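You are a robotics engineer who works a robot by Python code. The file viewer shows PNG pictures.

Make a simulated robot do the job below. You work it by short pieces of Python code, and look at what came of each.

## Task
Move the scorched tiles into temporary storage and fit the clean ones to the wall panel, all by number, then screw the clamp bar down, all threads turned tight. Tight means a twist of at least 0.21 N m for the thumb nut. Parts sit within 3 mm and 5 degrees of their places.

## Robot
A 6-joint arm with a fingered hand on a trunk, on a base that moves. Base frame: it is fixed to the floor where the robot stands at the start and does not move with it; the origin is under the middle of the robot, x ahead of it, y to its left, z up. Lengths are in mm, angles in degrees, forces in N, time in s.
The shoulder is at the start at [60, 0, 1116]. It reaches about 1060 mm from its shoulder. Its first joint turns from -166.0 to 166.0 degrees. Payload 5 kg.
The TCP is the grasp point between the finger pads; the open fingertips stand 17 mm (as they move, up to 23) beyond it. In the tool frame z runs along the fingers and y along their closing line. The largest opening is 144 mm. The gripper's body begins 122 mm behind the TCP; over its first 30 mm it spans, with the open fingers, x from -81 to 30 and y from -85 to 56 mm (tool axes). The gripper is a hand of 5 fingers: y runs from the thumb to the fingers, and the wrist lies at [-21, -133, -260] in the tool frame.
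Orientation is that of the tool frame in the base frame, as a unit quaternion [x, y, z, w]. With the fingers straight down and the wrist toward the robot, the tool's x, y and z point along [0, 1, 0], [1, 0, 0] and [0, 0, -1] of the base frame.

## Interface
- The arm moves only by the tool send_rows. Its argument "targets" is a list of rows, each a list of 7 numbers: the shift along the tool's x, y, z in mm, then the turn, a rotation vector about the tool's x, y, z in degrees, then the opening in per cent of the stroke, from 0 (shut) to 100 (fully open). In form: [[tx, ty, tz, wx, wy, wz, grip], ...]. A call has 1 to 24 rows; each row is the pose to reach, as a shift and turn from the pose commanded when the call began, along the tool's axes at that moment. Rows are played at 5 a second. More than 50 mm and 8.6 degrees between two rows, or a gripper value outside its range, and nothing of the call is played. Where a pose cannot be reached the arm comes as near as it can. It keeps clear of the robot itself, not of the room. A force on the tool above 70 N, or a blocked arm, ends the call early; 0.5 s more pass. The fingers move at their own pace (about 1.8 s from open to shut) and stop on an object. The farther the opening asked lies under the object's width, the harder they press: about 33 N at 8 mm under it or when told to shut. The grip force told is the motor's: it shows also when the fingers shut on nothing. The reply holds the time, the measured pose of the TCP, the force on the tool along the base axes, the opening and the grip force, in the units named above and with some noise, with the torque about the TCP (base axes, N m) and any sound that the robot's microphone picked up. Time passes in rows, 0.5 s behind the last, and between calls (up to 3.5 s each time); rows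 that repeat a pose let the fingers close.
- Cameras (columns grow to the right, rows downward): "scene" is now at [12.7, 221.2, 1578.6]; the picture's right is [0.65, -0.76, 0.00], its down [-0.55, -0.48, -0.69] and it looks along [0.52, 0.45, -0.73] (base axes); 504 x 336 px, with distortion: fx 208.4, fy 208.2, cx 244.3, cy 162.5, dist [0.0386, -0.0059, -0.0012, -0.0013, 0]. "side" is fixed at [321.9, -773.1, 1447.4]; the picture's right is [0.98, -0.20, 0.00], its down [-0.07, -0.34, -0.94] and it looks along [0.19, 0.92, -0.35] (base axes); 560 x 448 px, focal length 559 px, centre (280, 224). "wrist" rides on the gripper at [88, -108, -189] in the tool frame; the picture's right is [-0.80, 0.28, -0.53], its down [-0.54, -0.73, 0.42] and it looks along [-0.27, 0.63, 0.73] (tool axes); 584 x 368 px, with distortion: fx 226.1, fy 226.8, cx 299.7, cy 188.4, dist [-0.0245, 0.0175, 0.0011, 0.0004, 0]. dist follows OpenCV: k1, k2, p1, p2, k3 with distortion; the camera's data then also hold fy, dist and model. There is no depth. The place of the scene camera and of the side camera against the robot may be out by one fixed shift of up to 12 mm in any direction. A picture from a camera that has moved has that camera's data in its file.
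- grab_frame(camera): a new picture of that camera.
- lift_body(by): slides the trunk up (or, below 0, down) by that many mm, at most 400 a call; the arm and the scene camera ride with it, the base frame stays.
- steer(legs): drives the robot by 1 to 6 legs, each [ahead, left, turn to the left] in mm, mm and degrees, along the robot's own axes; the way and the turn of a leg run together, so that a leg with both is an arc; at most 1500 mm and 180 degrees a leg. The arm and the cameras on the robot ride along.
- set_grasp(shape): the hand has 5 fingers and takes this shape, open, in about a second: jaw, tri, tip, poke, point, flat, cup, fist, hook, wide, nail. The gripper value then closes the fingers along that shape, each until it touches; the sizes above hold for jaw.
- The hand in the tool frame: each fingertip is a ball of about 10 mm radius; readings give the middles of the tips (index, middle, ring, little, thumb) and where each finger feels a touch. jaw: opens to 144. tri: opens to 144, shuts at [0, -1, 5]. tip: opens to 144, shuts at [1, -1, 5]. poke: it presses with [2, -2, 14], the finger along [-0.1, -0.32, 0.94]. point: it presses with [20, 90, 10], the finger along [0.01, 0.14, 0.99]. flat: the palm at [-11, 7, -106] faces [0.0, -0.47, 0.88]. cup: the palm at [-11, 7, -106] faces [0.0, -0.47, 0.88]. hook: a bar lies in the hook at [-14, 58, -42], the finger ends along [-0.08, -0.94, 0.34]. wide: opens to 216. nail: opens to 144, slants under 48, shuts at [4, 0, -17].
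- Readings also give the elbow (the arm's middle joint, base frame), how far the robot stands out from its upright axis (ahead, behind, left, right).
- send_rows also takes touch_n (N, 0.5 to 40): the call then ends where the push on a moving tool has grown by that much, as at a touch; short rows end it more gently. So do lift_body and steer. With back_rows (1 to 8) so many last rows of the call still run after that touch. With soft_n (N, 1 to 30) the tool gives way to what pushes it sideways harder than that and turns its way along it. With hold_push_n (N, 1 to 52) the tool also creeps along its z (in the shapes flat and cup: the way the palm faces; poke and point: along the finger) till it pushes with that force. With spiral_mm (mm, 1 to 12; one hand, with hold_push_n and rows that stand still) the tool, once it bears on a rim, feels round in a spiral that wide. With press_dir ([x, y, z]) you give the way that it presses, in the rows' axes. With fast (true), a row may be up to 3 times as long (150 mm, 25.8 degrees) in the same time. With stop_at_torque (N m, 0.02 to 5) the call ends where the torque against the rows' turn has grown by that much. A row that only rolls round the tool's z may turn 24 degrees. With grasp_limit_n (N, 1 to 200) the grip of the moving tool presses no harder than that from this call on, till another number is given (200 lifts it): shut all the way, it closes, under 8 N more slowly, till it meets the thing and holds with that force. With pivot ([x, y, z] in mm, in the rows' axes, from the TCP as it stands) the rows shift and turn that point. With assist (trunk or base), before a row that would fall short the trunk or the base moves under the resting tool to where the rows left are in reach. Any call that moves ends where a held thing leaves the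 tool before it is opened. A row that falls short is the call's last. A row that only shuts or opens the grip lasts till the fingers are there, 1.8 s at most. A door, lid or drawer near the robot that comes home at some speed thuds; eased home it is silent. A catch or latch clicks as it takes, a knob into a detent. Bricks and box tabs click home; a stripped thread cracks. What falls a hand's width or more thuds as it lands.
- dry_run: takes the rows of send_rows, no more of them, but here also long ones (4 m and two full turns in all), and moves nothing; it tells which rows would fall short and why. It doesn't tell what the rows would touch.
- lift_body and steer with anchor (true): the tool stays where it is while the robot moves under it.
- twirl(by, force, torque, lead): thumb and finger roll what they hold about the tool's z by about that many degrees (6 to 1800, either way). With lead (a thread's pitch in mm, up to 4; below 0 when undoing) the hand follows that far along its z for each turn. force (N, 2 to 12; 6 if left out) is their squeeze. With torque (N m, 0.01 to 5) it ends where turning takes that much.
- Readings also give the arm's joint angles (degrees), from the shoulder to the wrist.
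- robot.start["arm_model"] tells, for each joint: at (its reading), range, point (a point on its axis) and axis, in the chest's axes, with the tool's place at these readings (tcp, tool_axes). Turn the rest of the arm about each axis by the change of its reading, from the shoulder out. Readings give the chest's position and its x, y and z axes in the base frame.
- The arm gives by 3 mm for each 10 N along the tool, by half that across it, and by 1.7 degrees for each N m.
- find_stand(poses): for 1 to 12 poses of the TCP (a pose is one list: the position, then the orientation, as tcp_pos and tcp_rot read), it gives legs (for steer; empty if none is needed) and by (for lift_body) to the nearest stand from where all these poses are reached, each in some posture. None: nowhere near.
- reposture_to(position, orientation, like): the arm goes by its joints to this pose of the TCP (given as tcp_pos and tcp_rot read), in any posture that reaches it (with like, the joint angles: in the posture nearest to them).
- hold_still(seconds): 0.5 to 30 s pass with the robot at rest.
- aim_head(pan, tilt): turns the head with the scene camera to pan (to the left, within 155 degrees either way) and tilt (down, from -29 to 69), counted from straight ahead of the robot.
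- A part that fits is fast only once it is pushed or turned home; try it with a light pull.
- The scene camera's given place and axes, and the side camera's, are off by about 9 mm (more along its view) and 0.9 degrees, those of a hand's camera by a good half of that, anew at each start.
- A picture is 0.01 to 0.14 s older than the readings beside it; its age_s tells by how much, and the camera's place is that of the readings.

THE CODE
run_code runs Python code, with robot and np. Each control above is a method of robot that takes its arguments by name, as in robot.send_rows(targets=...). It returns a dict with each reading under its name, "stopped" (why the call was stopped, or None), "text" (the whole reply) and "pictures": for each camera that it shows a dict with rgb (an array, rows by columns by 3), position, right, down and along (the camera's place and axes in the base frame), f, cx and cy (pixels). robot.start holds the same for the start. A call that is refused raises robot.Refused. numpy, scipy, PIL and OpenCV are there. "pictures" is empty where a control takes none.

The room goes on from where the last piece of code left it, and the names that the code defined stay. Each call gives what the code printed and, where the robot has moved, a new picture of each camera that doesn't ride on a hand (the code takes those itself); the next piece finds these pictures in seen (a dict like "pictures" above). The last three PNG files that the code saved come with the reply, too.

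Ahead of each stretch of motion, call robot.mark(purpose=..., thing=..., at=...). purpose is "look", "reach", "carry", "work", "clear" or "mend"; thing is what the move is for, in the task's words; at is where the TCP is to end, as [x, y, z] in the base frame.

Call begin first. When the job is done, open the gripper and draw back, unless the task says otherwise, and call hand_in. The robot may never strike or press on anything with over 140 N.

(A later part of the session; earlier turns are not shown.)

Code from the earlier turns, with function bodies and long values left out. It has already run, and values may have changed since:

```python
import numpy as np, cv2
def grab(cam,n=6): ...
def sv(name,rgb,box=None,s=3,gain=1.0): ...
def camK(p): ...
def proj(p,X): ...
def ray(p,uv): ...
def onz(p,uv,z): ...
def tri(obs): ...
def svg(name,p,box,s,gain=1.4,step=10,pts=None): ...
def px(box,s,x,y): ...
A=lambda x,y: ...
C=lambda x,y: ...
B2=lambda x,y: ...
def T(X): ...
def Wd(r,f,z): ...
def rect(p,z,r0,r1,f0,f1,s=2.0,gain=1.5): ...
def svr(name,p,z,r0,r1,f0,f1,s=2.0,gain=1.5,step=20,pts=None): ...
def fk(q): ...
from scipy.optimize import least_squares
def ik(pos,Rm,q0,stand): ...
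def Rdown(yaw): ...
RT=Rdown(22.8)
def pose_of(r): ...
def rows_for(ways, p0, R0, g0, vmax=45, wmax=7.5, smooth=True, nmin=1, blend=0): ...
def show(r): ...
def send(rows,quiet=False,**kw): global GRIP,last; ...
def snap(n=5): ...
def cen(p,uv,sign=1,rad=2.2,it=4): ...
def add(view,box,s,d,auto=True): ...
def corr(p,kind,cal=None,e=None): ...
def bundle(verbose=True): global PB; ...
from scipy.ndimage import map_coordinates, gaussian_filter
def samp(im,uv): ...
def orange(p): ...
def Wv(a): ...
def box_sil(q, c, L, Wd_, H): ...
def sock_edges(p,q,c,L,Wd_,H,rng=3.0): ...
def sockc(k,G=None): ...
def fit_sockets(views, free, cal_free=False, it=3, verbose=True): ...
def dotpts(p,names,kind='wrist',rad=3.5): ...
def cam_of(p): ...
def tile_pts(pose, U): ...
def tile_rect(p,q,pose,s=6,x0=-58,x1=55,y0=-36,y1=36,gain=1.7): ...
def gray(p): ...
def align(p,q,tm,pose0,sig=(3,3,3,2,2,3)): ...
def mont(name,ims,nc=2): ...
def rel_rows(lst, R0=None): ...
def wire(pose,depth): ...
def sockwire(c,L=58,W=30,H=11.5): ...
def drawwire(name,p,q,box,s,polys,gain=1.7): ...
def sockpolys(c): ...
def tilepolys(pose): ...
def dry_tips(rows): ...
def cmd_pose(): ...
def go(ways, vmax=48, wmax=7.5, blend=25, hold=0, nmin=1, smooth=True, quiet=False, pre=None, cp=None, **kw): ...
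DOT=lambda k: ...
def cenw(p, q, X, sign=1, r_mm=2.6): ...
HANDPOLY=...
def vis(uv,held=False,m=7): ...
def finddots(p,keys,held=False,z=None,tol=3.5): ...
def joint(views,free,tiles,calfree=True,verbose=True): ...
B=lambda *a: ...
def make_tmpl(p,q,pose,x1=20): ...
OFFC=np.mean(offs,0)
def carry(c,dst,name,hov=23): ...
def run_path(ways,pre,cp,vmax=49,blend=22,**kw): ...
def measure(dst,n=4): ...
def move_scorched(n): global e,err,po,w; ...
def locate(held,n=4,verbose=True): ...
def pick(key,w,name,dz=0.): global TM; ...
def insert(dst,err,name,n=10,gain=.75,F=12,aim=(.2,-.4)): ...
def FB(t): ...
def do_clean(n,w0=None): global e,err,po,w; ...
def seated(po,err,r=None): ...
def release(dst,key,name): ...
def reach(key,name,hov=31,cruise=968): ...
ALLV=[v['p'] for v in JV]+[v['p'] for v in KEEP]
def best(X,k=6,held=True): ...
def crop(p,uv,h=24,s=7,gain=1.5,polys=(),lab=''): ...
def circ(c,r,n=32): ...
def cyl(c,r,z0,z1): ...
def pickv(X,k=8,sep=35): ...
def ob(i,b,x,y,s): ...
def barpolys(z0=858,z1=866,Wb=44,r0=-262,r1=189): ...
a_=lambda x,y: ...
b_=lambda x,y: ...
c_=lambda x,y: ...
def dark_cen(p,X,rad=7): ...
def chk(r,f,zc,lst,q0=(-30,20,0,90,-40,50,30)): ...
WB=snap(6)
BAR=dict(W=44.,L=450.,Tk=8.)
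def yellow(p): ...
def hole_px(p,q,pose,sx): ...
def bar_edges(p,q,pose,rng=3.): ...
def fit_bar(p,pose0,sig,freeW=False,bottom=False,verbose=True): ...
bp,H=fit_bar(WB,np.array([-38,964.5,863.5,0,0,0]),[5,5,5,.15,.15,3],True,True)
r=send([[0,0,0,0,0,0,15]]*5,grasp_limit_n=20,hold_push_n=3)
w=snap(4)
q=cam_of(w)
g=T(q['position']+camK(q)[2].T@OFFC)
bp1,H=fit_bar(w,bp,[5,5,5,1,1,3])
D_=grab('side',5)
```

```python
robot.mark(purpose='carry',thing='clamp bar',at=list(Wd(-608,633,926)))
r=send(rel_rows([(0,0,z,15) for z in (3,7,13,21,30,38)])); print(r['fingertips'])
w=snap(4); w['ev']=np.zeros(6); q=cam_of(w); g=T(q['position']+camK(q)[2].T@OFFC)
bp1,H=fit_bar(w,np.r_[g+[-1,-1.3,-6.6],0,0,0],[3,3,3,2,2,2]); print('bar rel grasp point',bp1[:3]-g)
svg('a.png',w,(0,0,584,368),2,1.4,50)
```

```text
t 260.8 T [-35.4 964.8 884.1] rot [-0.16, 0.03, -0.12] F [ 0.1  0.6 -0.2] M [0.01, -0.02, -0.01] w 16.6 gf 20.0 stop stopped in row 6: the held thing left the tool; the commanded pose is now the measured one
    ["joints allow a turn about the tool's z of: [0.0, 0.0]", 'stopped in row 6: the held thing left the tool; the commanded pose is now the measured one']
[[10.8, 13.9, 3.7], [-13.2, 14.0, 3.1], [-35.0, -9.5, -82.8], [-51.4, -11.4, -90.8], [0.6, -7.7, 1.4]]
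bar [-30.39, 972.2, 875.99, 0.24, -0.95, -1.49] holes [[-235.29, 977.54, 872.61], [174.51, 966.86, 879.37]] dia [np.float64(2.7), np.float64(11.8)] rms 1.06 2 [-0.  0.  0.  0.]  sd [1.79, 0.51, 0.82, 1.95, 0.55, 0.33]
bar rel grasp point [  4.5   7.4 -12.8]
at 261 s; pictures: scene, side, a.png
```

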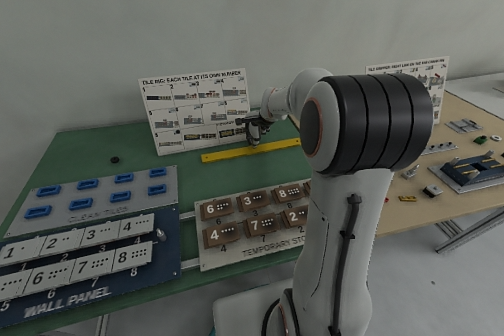

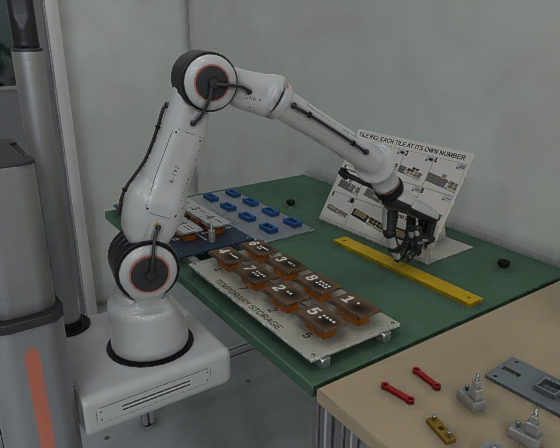

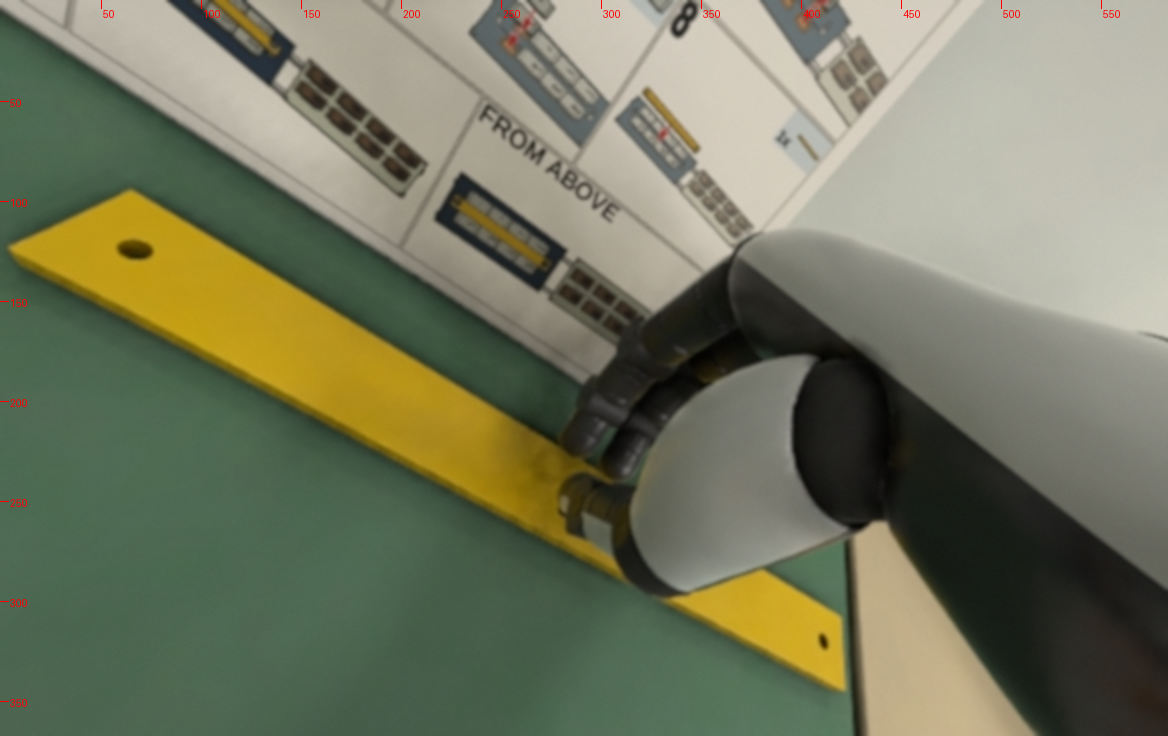

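```python
bp,H=fit_bar(w,np.array([-38,962,863.5,0,0,0]),[5,5,3,.2,.2,3])
robot.mark(purpose='mend',thing='clamp bar',at=list(Wd(-38,935,925)))
r=go([(Wd(-38,935,925),RT,40)],vmax=30)
r=robot.set_grasp(shape='nail'); last=r; GRIP=100.; show(r); print(r['fingertips'])
r=send([[0,0,0,0,0,0,60]]); 
r=go([(Wd(bp[0],bp[1],885),RT,34)],vmax=25,hold=2); print(r['fingertips'])
w=snap(5); w['ev']=np.zeros(6); q=cam_of(w); g=T(q['position']+camK(q)[2].T@OFFC)
bp1,H=fit_bar(w,bp,[5,5,3,.2,.2,3]); print('bar rel grasp point',bp1[:3]-g)
svg('a.png',w,(200,120,400,330),5,1.6,50)
D_=grab('side',8); svg('b.png',D_,(370,205,450,275),12,1.7)
```

```text
bar [-35.91, 960.84, 863.92, 0.01, 0.06, 0.98] holes [[-240.88, 957.34, 864.13], [169.06, 964.35, 863.71]] dia [np.float64(9.7), np.float64(9.5)] rms 0.16 55 [-0.1 -0.3  0.  -0.2]  sd [0.5, 0.14, 0.24, 0.19, 0.15, 0.08]
t 261.7 T [-35.7 934.4 926.6] rot [0.16, -0.03, -0.12] F [ 0.1  0.4 -0.1] M [0.0, 0.0, 0.03] w 49.8 gf 0.1 stop None
    ["joints allow a turn about the tool's z of: [0.0, -110.0]"]
t 262.6 T [-35.9 934.5 926.2] rot [-0.06, 0.1, -0.12] F [-0.2 -0.4 -0.1] M [0.01, 0.01, -0.02] w 137.8 gf 0.1 stop None
[[1.1, 80.5, 4.1], [-11.2, -5.7, -64.2], [-35.4, -10.1, -78.0], [-52.5, -12.2, -87.4], [0.7, -82.0, 3.4]]
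t 264.7 T [-35.9 934.5 926.2] rot [-0.06, 0.1, -0.12] F [ 0.8  0.9 -0.4] M [0.0, -0.02, 0.04] w 85.5 gf 0.2 stop None
    ['mean force: [-0.07, -0.08, -0.11]', "joints allow a turn about the tool's z of: [0.0, -110.0]"]
t 265.9 T [-35.5 960.2 884.8] rot [-0.06, 0.1, -0.12] F [-0.2  0.2  0.9] M [0.01, -0.01, 0.02] w 50.1 gf 0.0 stop None
    ['mean force: [0.09, 0.18, 0.06]', "joints allow a turn about the tool's z of: [0.0, 0.0]"]
[[2.0, 34.6, -15.1], [-12.3, -4.6, -67.4], [-35.4, -10.1, -78.0], [-51.0, -11.1, -87.5], [0.7, -36.0, -17.5]]
bar [-36.52, 960.43, 864.15, 0.01, 0.11, 1.01] holes [[-241.49, 956.83, 864.53], [168.45, 964.04, 863.77]] dia [np.float64(9.7), np.float64(9.5)] rms 0.13 59 [-0.1 -0.1  0.  -0.1]  sd [0.5, 0.14, 0.23, 0.19, 0.15, 0.09]
bar rel grasp point [ -1.8   0.8 -23.7]
at 266 s; pictures: scene, side, a.png, b.png
```

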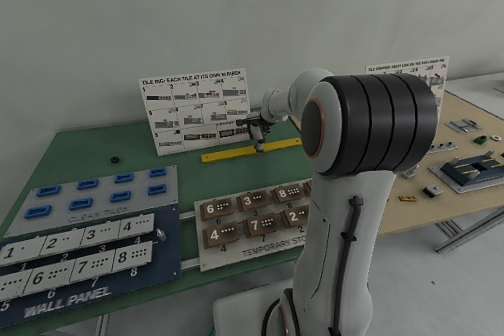

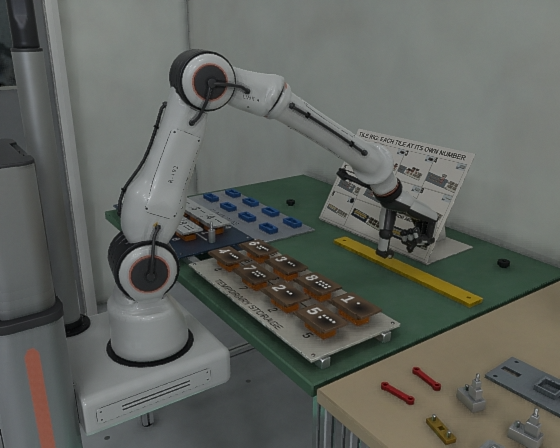

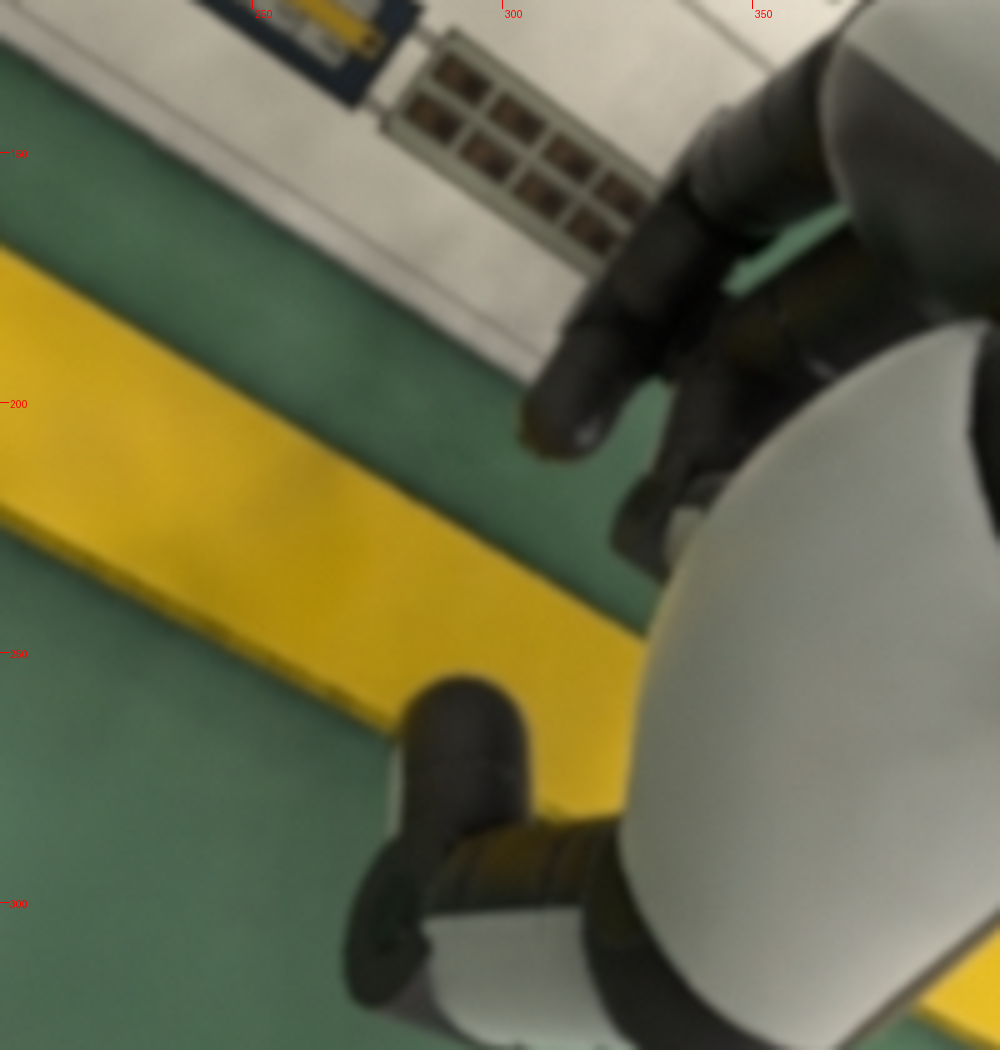

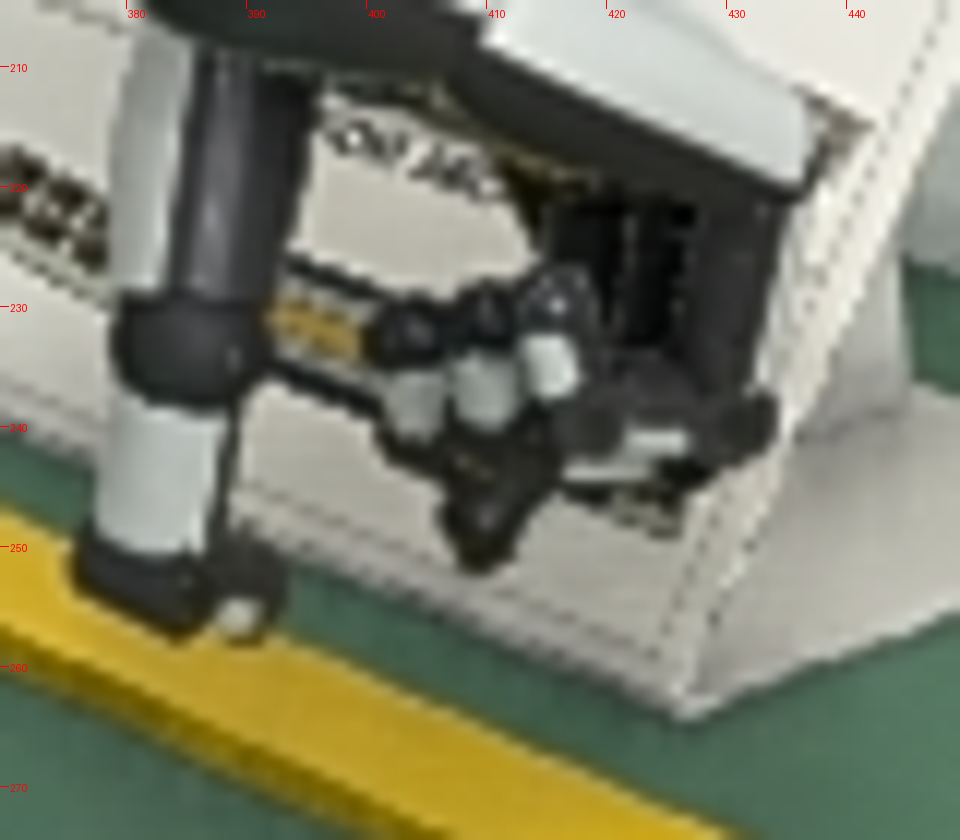

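```python
WN=w
def cam_in_tool(p):
    q=corr(p,'wrist'); Rt=p['tcp'][1]; return Rt.T@camK(q)[2].T   # columns: camera axes in tool frame
Rct=np.mean([cam_in_tool(p) for p in ALLV+[WB,WN]],0); U,_,Vt=np.linalg.svd(Rct); Rct=U@Vt
print(Rct.round(4).tolist())
cn=np.mean([p['tcp'][1].T@(corr(p,'wrist')['position']-p['tcp'][0]) for p in ALLV],0); print('assumed cam in tool',cn,'grasp point in tool',cn+Rct@OFFC)
K_=dict(WN); 
def toolcam(c): d=dict(WN); d['position']=np.array(c,float); d['right'],d['down'],d['along']=Rct.T; return d
tipobs=[((11.9,41.2,5.2),px((130,100),4,666,401)),((-12.6,41.0,5.4),px((130,100),4,738,450)),((-.3,-41.8,3.7),px((130,100),4,592,712)),
        ((.6,-35.7,-17.3),px((200,120),5,464,739)),((1.8,34.8,-15.5),px((200,120),5,569,412))]
gp=Rct@OFFC
def res(c):
    out=[(proj(toolcam(c),np.array([t[0] for t in tipobs]))-np.array([t[1] for t in tipobs])).ravel()/1.0]
    g_=c+gp; out.append([(g_[1]-.25)/.4,(g_[2]+6.4-7.8)/.6]); return np.concatenate(out)
s=least_squares(res,cn); CT=s.x; print('cam in tool',CT,'grasp point in tool',CT+gp,s.fun.round(1))
```

```text
[[-0.7906, -0.5505, -0.2683], [0.2899, -0.7224, 0.6278], [-0.5394, 0.4185, 0.7307]]
assumed cam in tool [  81.2 -103.1 -183.5] grasp point in tool [-0.7 -1.5 -2.7]
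cam in tool [  79.7 -101.6 -179.3] grasp point in tool [-2.2  0.   1.5] [-0.5 -0.7 -1.  -0.8  1.   1.8  0.3  0.8 -0.8 -0.6 -0.6  0.1]
at 266 s; pictures: none, as the robot has not moved
```

```python
robot.mark(purpose='mend',thing='clamp bar',at=list(Wd(-35,961,846)))
r=send(rel_rows([(1.0,1.1,z,34) for z in (-5,-12,-19,-24,-28,-31,-33,-35,-36.5,-38,-39.5,-41,-42.5,-44,-45.5)]),touch_n=2.5); print(r['fingertips'])
w=snap(4); w['ev']=np.zeros(6); q=cam_of(w); g=T(q['position']+camK(q)[2].T@OFFC)
svg('a.png',w,(200,120,400,330),5,1.6,50)
D_=grab('side',8); svg('b.png',D_,(370,215,450,285),12,1.7)
```

```text
t 269.2 T [-35.1 963.2 845.5] rot [0.0, 0.0, -0.12] F [1.  1.1 1.5] M [0.04, 0.02, 0.03] w 49.1 gf 0.0 stop stopped in row 13: the force on the tool changed by as much as was asked; the commanded pose now lies on the row's line, as far along as the tool got
    ['touch: [[7.0, 29.5, -4.3], -, -, -, -]', "joints allow a turn about the tool's z of: [0.0, 0.0]", "stopped in row 13: the force on the tool changed by as much as was asked; the commanded pose now lies on the row's line, as far along as the tool got"]
[[2.0, 34.6, -15.1], [-12.3, -4.6, -67.4], [-35.4, -10.1, -78.0], [-51.0, -11.1, -87.5], [0.7, -36.0, -17.5]]
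at 269 s; pictures: scene, side, a.png, b.png
```

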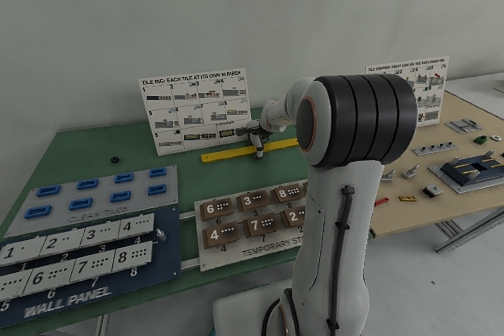

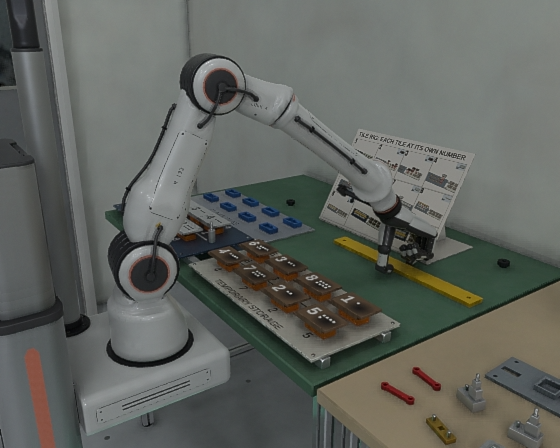

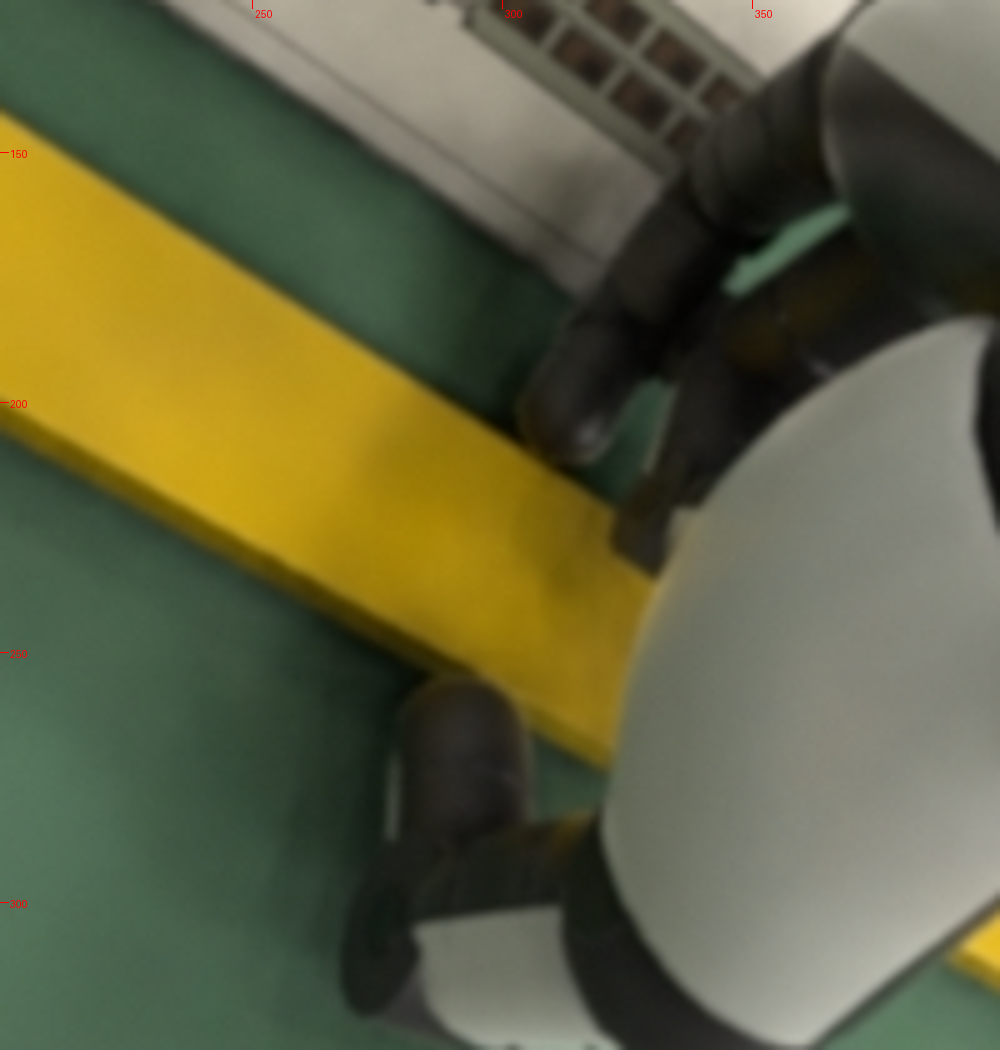

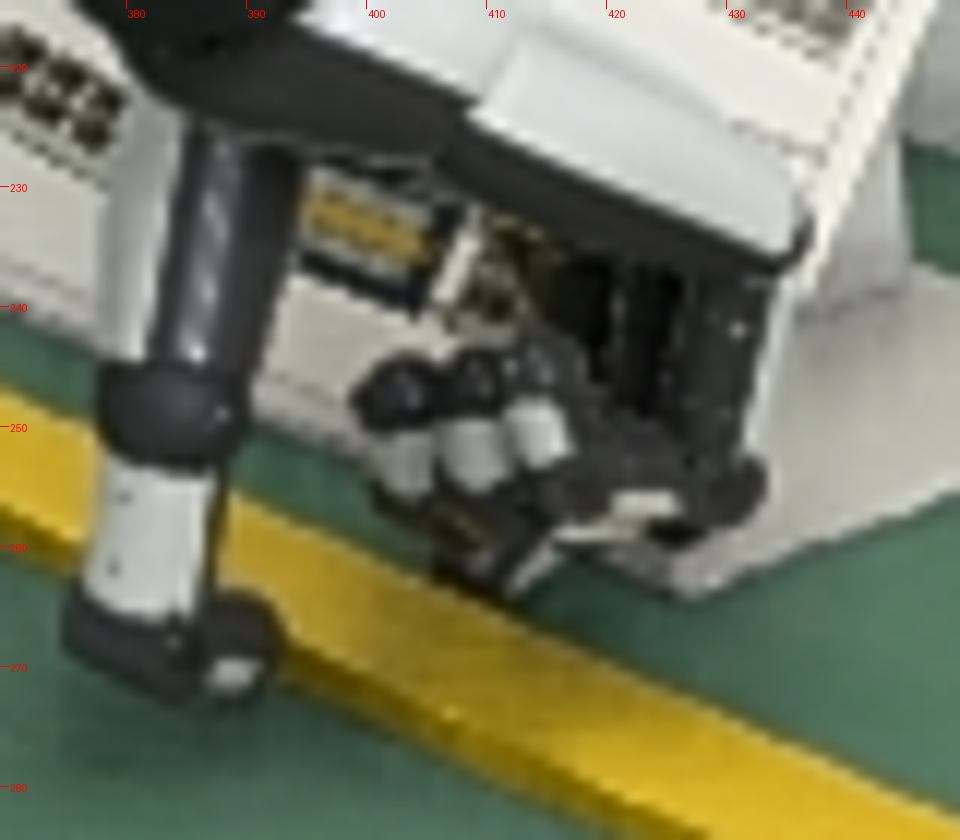

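```python
# turn about the table's r axis: positive lowers the near (thumb) side
r=send(rel_rows([(0,-.6,0,34,(1.0,0,0)),(0,-1,0,34,(1.8,0,0)),(0,-1,0,34,(1.8,0,0)),(0,-1,0,34,(1.8,0,0))]),hold_push_n=4); print(r['fingertips'])
```

```text
t 270.6 T [-33.7 960.1 843.9] rot [1.88, -0.13, -0.12] F [-1.1  0.8  5.4] M [0.03, 0.04, 0.01] w 49.5 gf 0.0 stop None
    ['mean force: [0.41, 0.65, 4.23]', 'touch: [[7.0, 30.3, -4.0], -, -, -, [-2.8, -27.8, -5.1]]', "joints allow a turn about the tool's z of: [0.0, 0.0]"]
[[2.5, 34.3, -15.5], [-12.3, -4.6, -67.4], [-35.4, -10.1, -78.0], [-51.0, -11.1, -87.5], [1.5, -35.1, -17.2]]
at 271 s; pictures: scene, side
```

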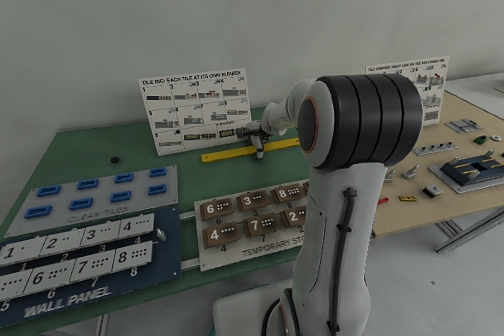

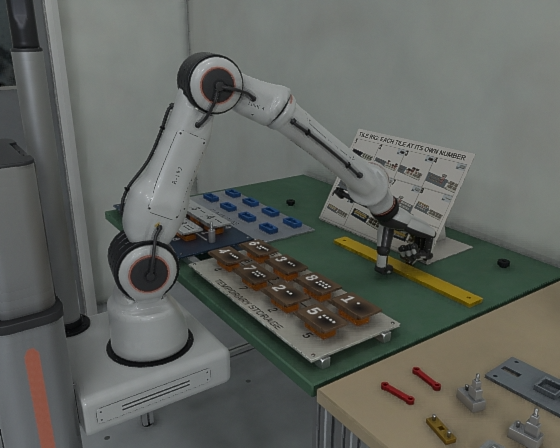

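```python
r=send([[0,0,0,0,0,0,15]]*5,grasp_limit_n=14,hold_push_n=3); print(r['fingertips'])
w=snap(4); w['ev']=np.zeros(6); q=cam_of(w); g=T(q['position']+camK(q)[2].T@OFFC)
bp1,H=fit_bar(w,bp,[5,5,3,2,1,3]); print('bar rel grasp point',bp1[:3]-g)
svg('a.png',w,(200,120,400,330),5,1.6,50)
D_=grab('side',8); svg('b.png',D_,(370,215,450,285),12,1.7)
```

```text
t 272.1 T [-33.8 961.  843.8] rot [1.72, -0.1, -0.21] F [1.6 1.  1.9] M [-0.04, 0.06, -0.02] w 39.2 gf 14.2 stop None
    ['mean force: [0.69, -0.56, 2.18]', 'touch: [[2.1, 22.8, -14.8], -, -, -, [1.0, -21.8, -14.9]]', "joints allow a turn about the tool's z of: [0.0, 0.0]"]
[[3.0, 29.8, -15.5], [-12.0, -5.5, -78.9], [-35.5, -8.4, -89.1], [-51.1, -9.5, -96.6], [1.7, -30.6, -17.6]]
bar [-36.12, 960.01, 864.08, -0.34, 0.16, 0.93] holes [[-241.09, 956.7, 864.66], [168.85, 963.32, 863.5]] dia [np.float64(9.6), np.float64(9.5)] rms 0.11 50 [-0.1  0.   0.1 -0.2]  sd [0.73, 0.18, 0.28, 0.5, 0.17, 0.13]
bar rel grasp point [-2.8 -0.3 17.1]
at 272 s; pictures: scene, side, a.png, b.png
```

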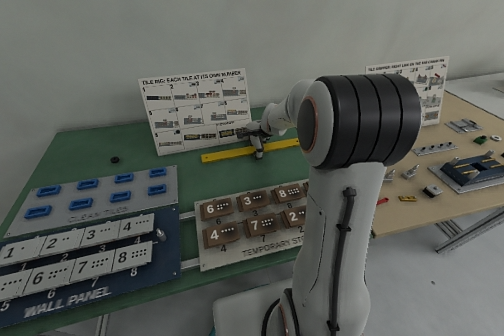

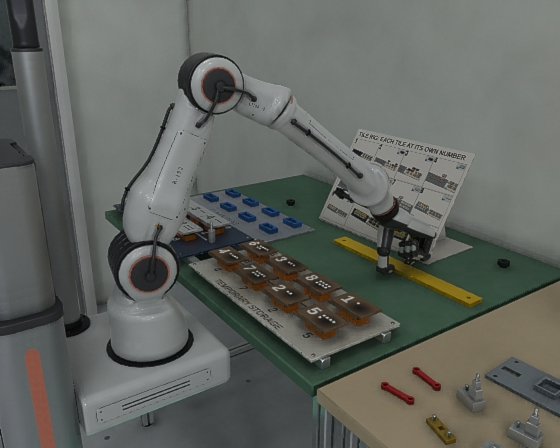

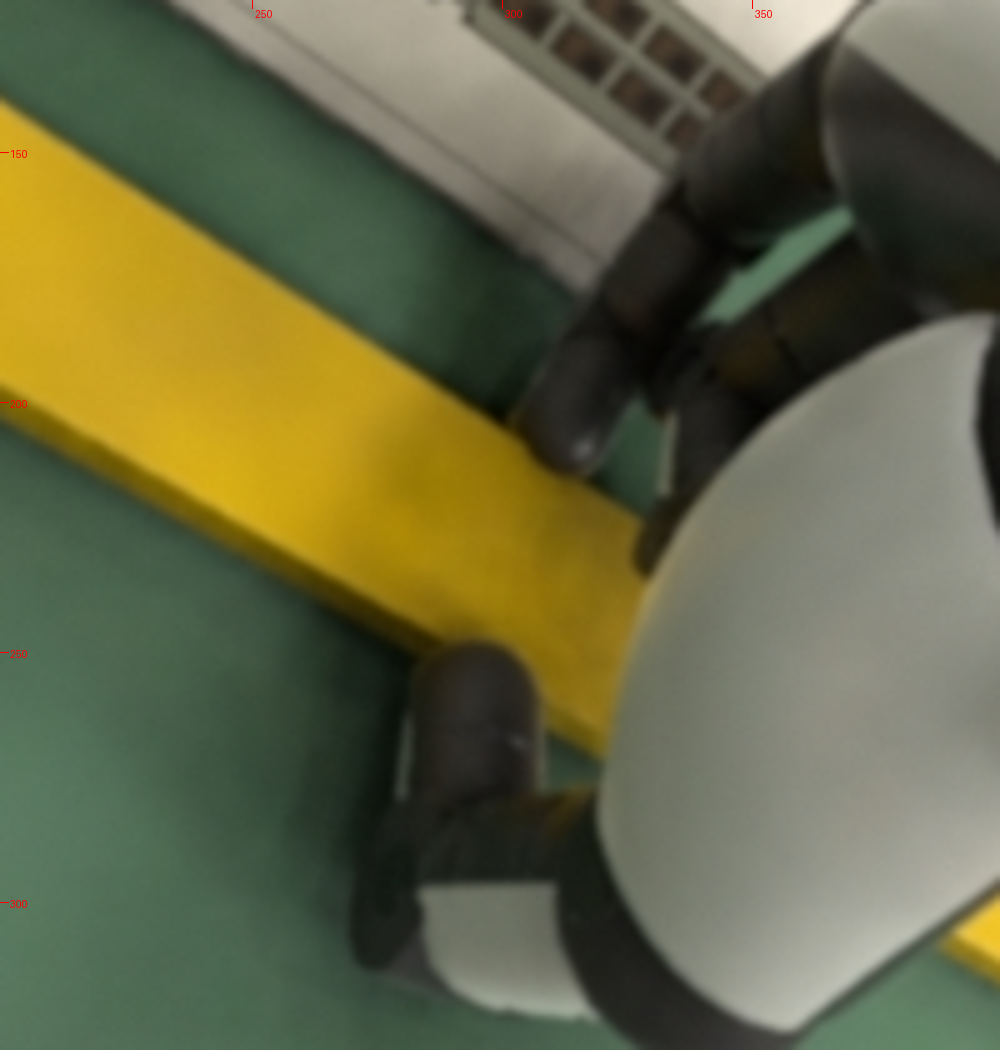

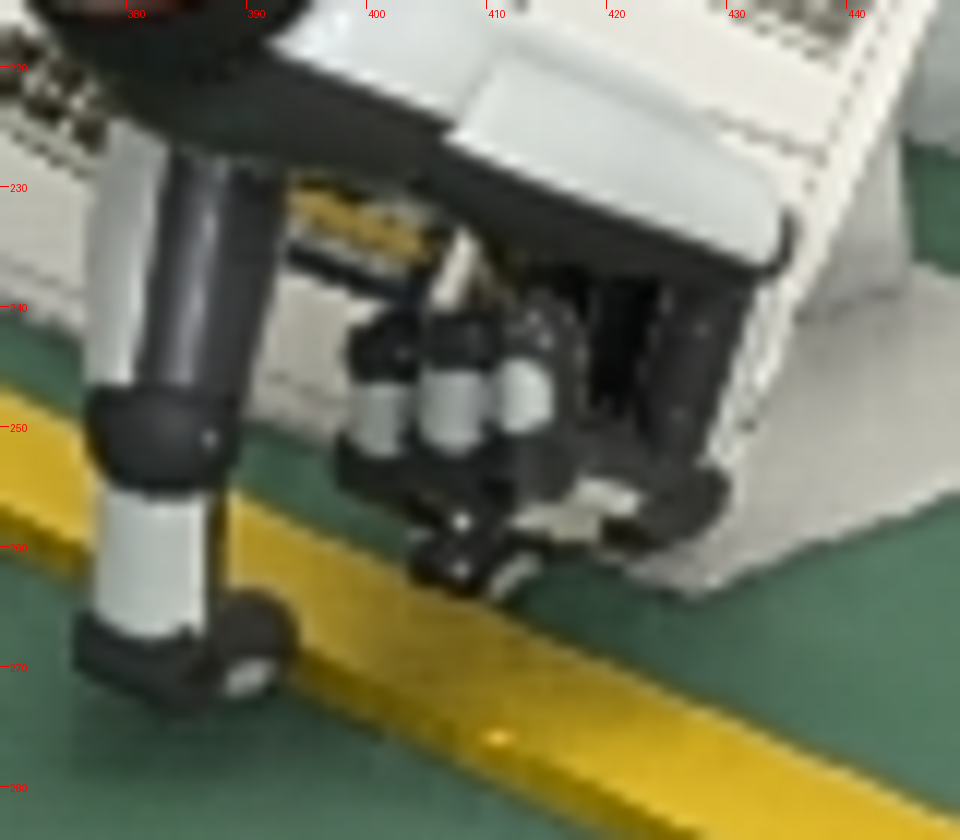

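```python
robot.mark(purpose='carry',thing='clamp bar',at=list(Wd(-608,633,905)))
r=send(rel_rows([(0,0,z,15) for z in (2,5,9,13,17,17,17)])); print(r['fingertips'])
w=snap(4); w['ev']=np.zeros(6); q=cam_of(w); g=T(q['position']+camK(q)[2].T@OFFC)
if r['stopped'] is None:
    bp1,H=fit_bar(w,np.r_[g+[-2.8,-.3,17.1],0,0,1],[3,3,3,3,3,2]); print('bar rel grasp point',bp1[:3]-g)
svg('a.png',w,(0,0,584,368),2,1.4,50)
```

```text
t 273.6 T [-35.1 960.9 859.9] rot [1.72, -0.1, -0.12] F [-0.6 -0.5 -5.3] M [0.01, 0.01, -0.02] w 36.7 gf 13.7 stop None
    ['mean force: [0.14, -0.02, -5.15]', 'touch: [[-3.9, 21.8, -6.9], -, -, -, [-3.3, -21.3, -6.3]]', "joints allow a turn about the tool's z of: [0.0, 0.0]"]
[[2.5, 27.9, -15.4], [-11.1, -3.0, -81.9], [-34.8, -7.4, -92.7], [-51.2, -7.3, -100.2], [2.4, -30.7, -17.0]]
bar [-5.08, 936.73, 902.22, 2.75, 9.86, 9.09] holes [[-204.49, 903.66, 936.4], [194.33, 969.8, 868.04]] dia [np.float64(0.0), np.float64(10.0)] rms 3.53 44 [ 0.1 -0.3 20.5  0.8]  sd [1.49, 0.32, 0.88, 1.52, 0.27, 0.35]
bar rel grasp point [ 29.  -22.5  40.1]
at 274 s; pictures: scene, side, a.png
```

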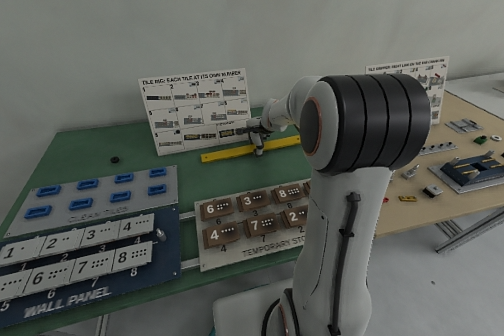

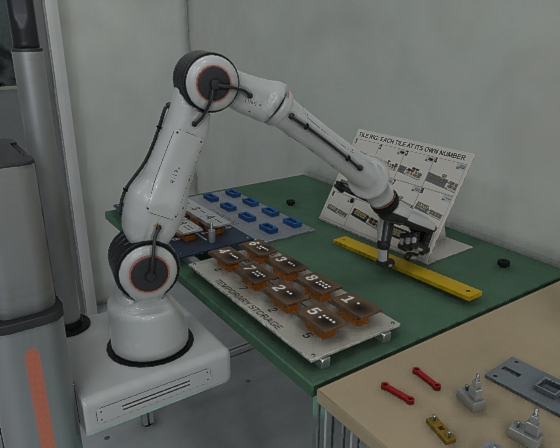

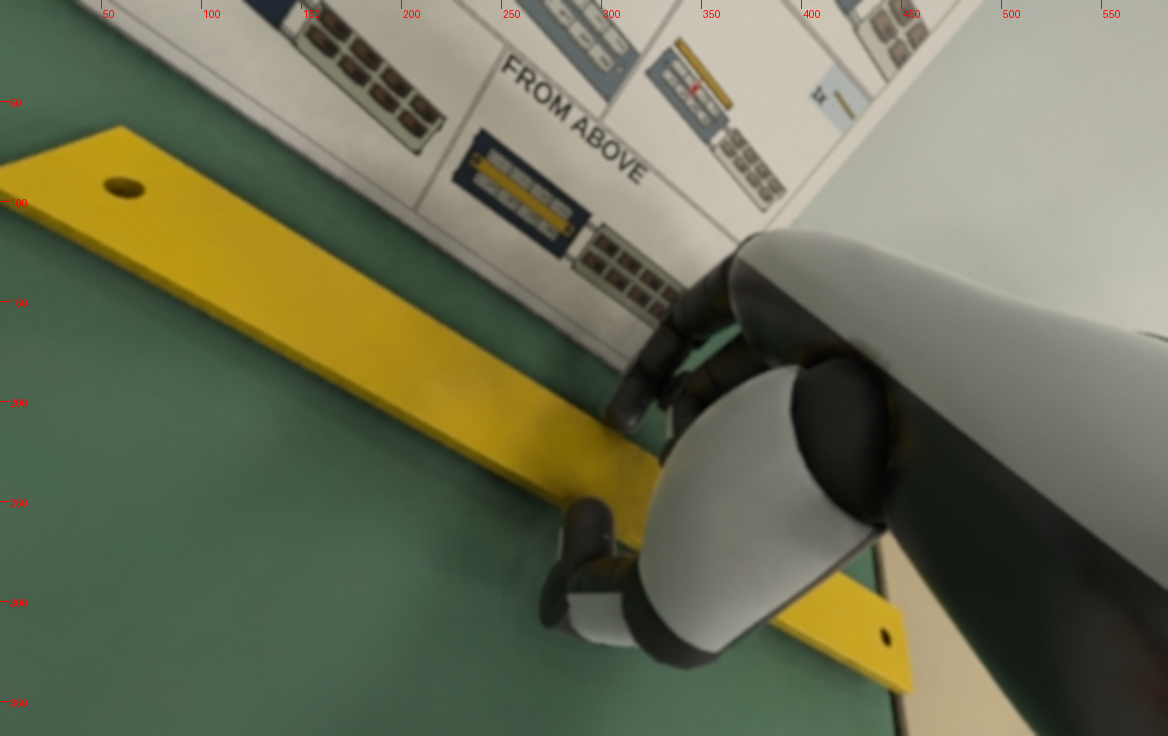

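```python
def bar_init(p,uvL,uvR,zmid):
    q=cam_of(p); c,v=ray(q,[uvL,uvR])
    def res(t):
        A_,B_=c+v[0]*t[0],c+v[1]*t[1]; return [np.linalg.norm(A_-B_)-410,(A_[2]+B_[2])/2-zmid]
    t=least_squares(res,[250,350]).x; A_,B_=T(c+v[0]*t[0]),T(c+v[1]*t[1]); d=(B_-A_)/410
    return np.r_[(A_+B_)/2,0,-np.degrees(np.arcsin(d[2])),np.degrees(np.arctan2(d[1],d[0]))]
b0=bar_init(w,(62,93.5),(442.5,318),g[2]+14); print(b0)
bp1,H=fit_bar(w,b0,[5,5,5,4,4,3],bottom=True); print('bar rel grasp point',bp1[:3]-g)
D_=grab('side',8); svg('b.png',D_,(320,215,500,315),7,1.7)
S_=grab('scene',6); svg('c.png',S_,(190,115,310,175),10,1.7)
svg('a.png',w,(200,120,400,330),5,1.6,50)
```

```text
[-27.7 956.4 876.2   0.    0.6   2.1]
bar [-36.24, 957.95, 872.31, 1.83, -1.74, 0.58] holes [[-241.13, 955.98, 866.05], [168.65, 959.92, 878.56]] dia [np.float64(9.6), np.float64(9.8)] rms 0.43 98 [-0.7  1.7 -0.4  2.4]  sd [0.51, 0.12, 0.21, 0.47, 0.13, 0.08]
bar rel grasp point [-2.1 -1.3 10.1]
at 274 s; pictures: b.png, c.png, a.png
```

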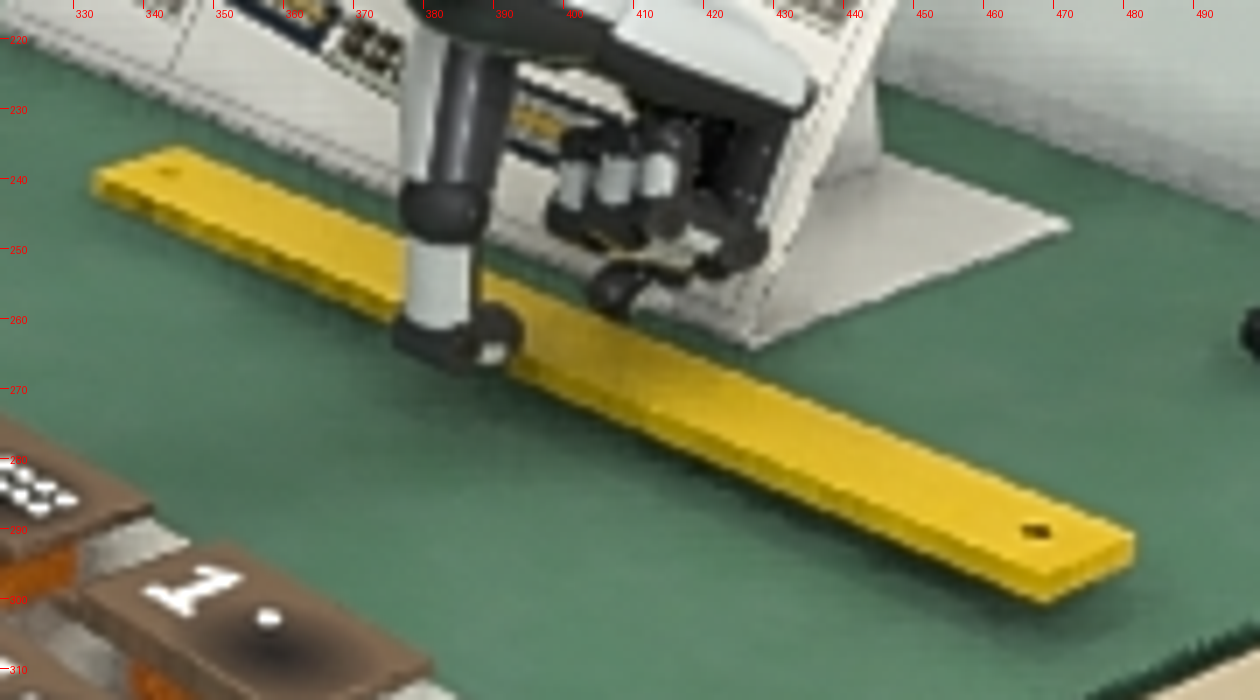

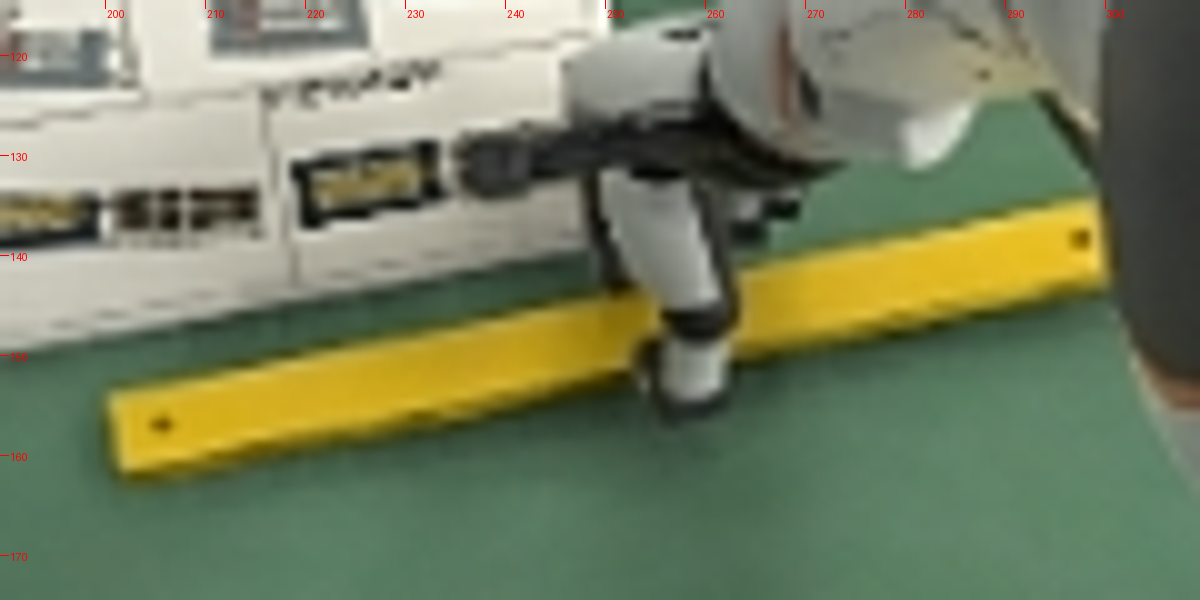

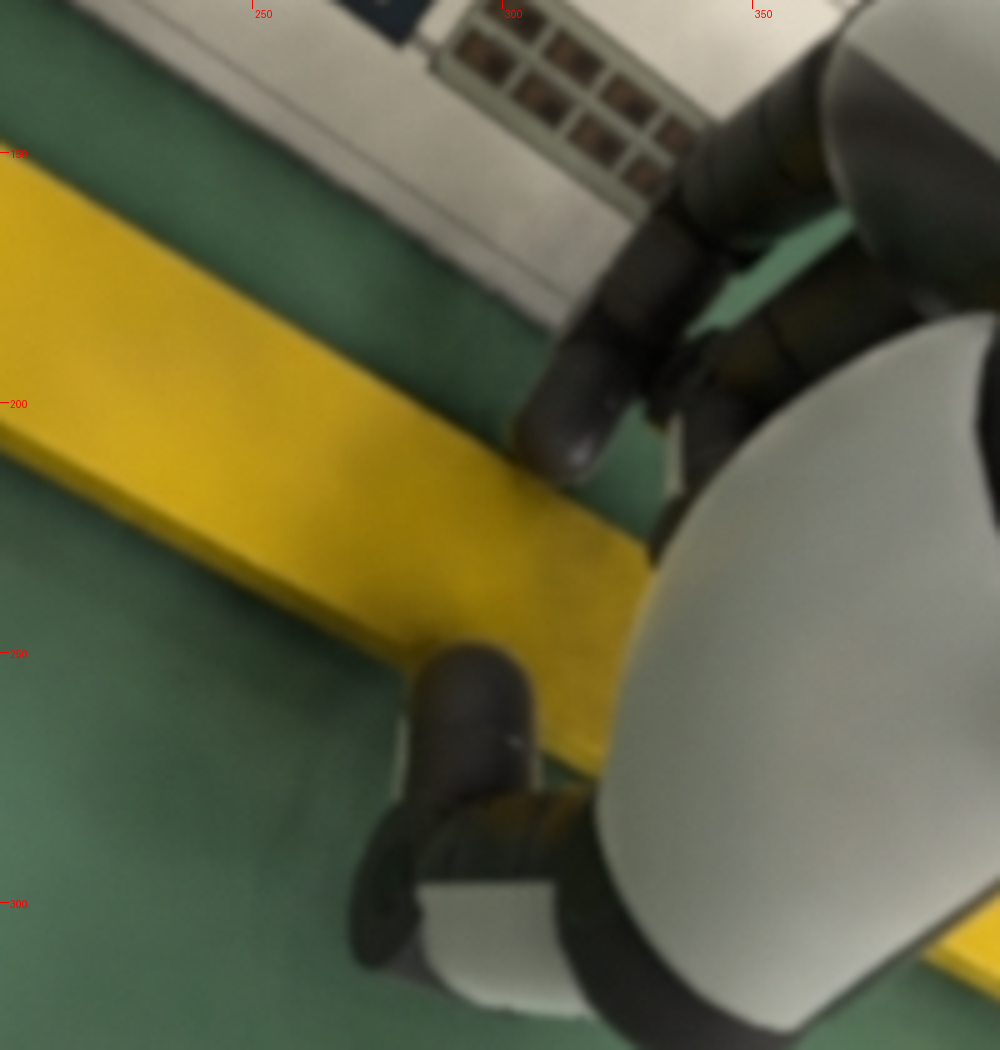

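```python
def barnow(prev,n=4,sig=(4,4,4,4,4,3),tiles=None,bottom=True):
    w=snap(n); w['ev']=np.zeros(6)
    if tiles: joint([dict(p=w,socks=[],tiles=tiles)],[],[],False)
    q=cam_of(w); g=T(q['position']+camK(q)[2].T@OFFC)
    bp,H=fit_bar(w,np.r_[g+prev[:3],prev[3:]],sig,bottom=bottom); rel=np.r_[bp[:3]-g,bp[3:]]; print('rel',rel.round(2).tolist())
    return w,bp,H,rel
rel=np.r_[bp1[:3]-g,bp1[3:]]
r=send([[0,0,0,0,0,0,0]]*3,grasp_limit_n=30); print(r['fingertips'])
w,bp,H,rel=barnow(rel)
if r['stopped'] is None:
    r=send(rel_rows([(0,0,z,0) for z in (2,4,6,6,6,6)])); print(r['fingertips'])
    w,bp,H,rel=barnow(rel)
svg('a.png',w,(0,0,584,368),2,1.4,50)
```

```text
t 274.4 T [-35.  961.  859.7] rot [1.72, -0.1, -0.12] F [-0.1 -0.9 -5.1] M [-0.02, -0.0, -0.01] w 34.7 gf 30.1 stop None
    ['mean force: [-0.22, -0.08, -4.9]', 'touch: [[-3.9, 21.6, -6.9], -, -, -, [-2.7, -22.4, -6.3]]', "joints allow a turn about the tool's z of: [0.0, 0.0]"]
[[2.2, 28.0, -15.4], [-11.1, -3.0, -81.9], [-36.0, -5.9, -92.4], [-53.7, -6.6, -100.0], [2.5, -28.4, -16.3]]
bar [-36.46, 958.33, 871.47, 1.52, -1.56, -0.94] holes [[-241.35, 961.77, 865.93], [168.44, 954.9, 877.0]] dia [np.float64(9.5), np.float64(9.8)] rms 0.38 100 [-1.   1.4 -0.6  2.3]  sd [0.56, 0.13, 0.21, 0.45, 0.14, 0.08]
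rel [-2.47, -0.94, 9.55, 1.52, -1.56, -0.94]
t 275.7 T [-34.5 960.1 864.8] rot [1.72, -0.1, -0.12] F [-0.7 -0.3 -5.5] M [-0.01, 0.01, -0.03] w 34.6 gf 30.1 stop None
    ['mean force: [-0.27, -0.2, -4.96]', 'touch: [[-4.5, 22.5, -6.8], -, -, -, [-1.7, -21.9, -6.7]]', "joints allow a turn about the tool's z of: [0.0, 0.0]"]
[[3.1, 29.2, -15.2], [-12.3, -2.5, -85.0], [-36.0, -5.9, -92.4], [-53.7, -6.6, -100.0], [2.5, -28.4, -16.3]]
bar [-35.2, 958.29, 876.56, 1.55, -2.73, -1.06] holes [[-239.93, 962.22, 866.83], [169.53, 954.35, 886.28]] dia [np.float64(9.5), np.float64(9.8)] rms 0.43 102 [-0.8  1.7 -0.4  3.2]  sd [0.54, 0.13, 0.2, 0.44, 0.14, 0.08]
rel [-2.59, -0.85, 9.28, 1.55, -2.73, -1.06]
at 276 s; pictures: scene, side, a.png
```

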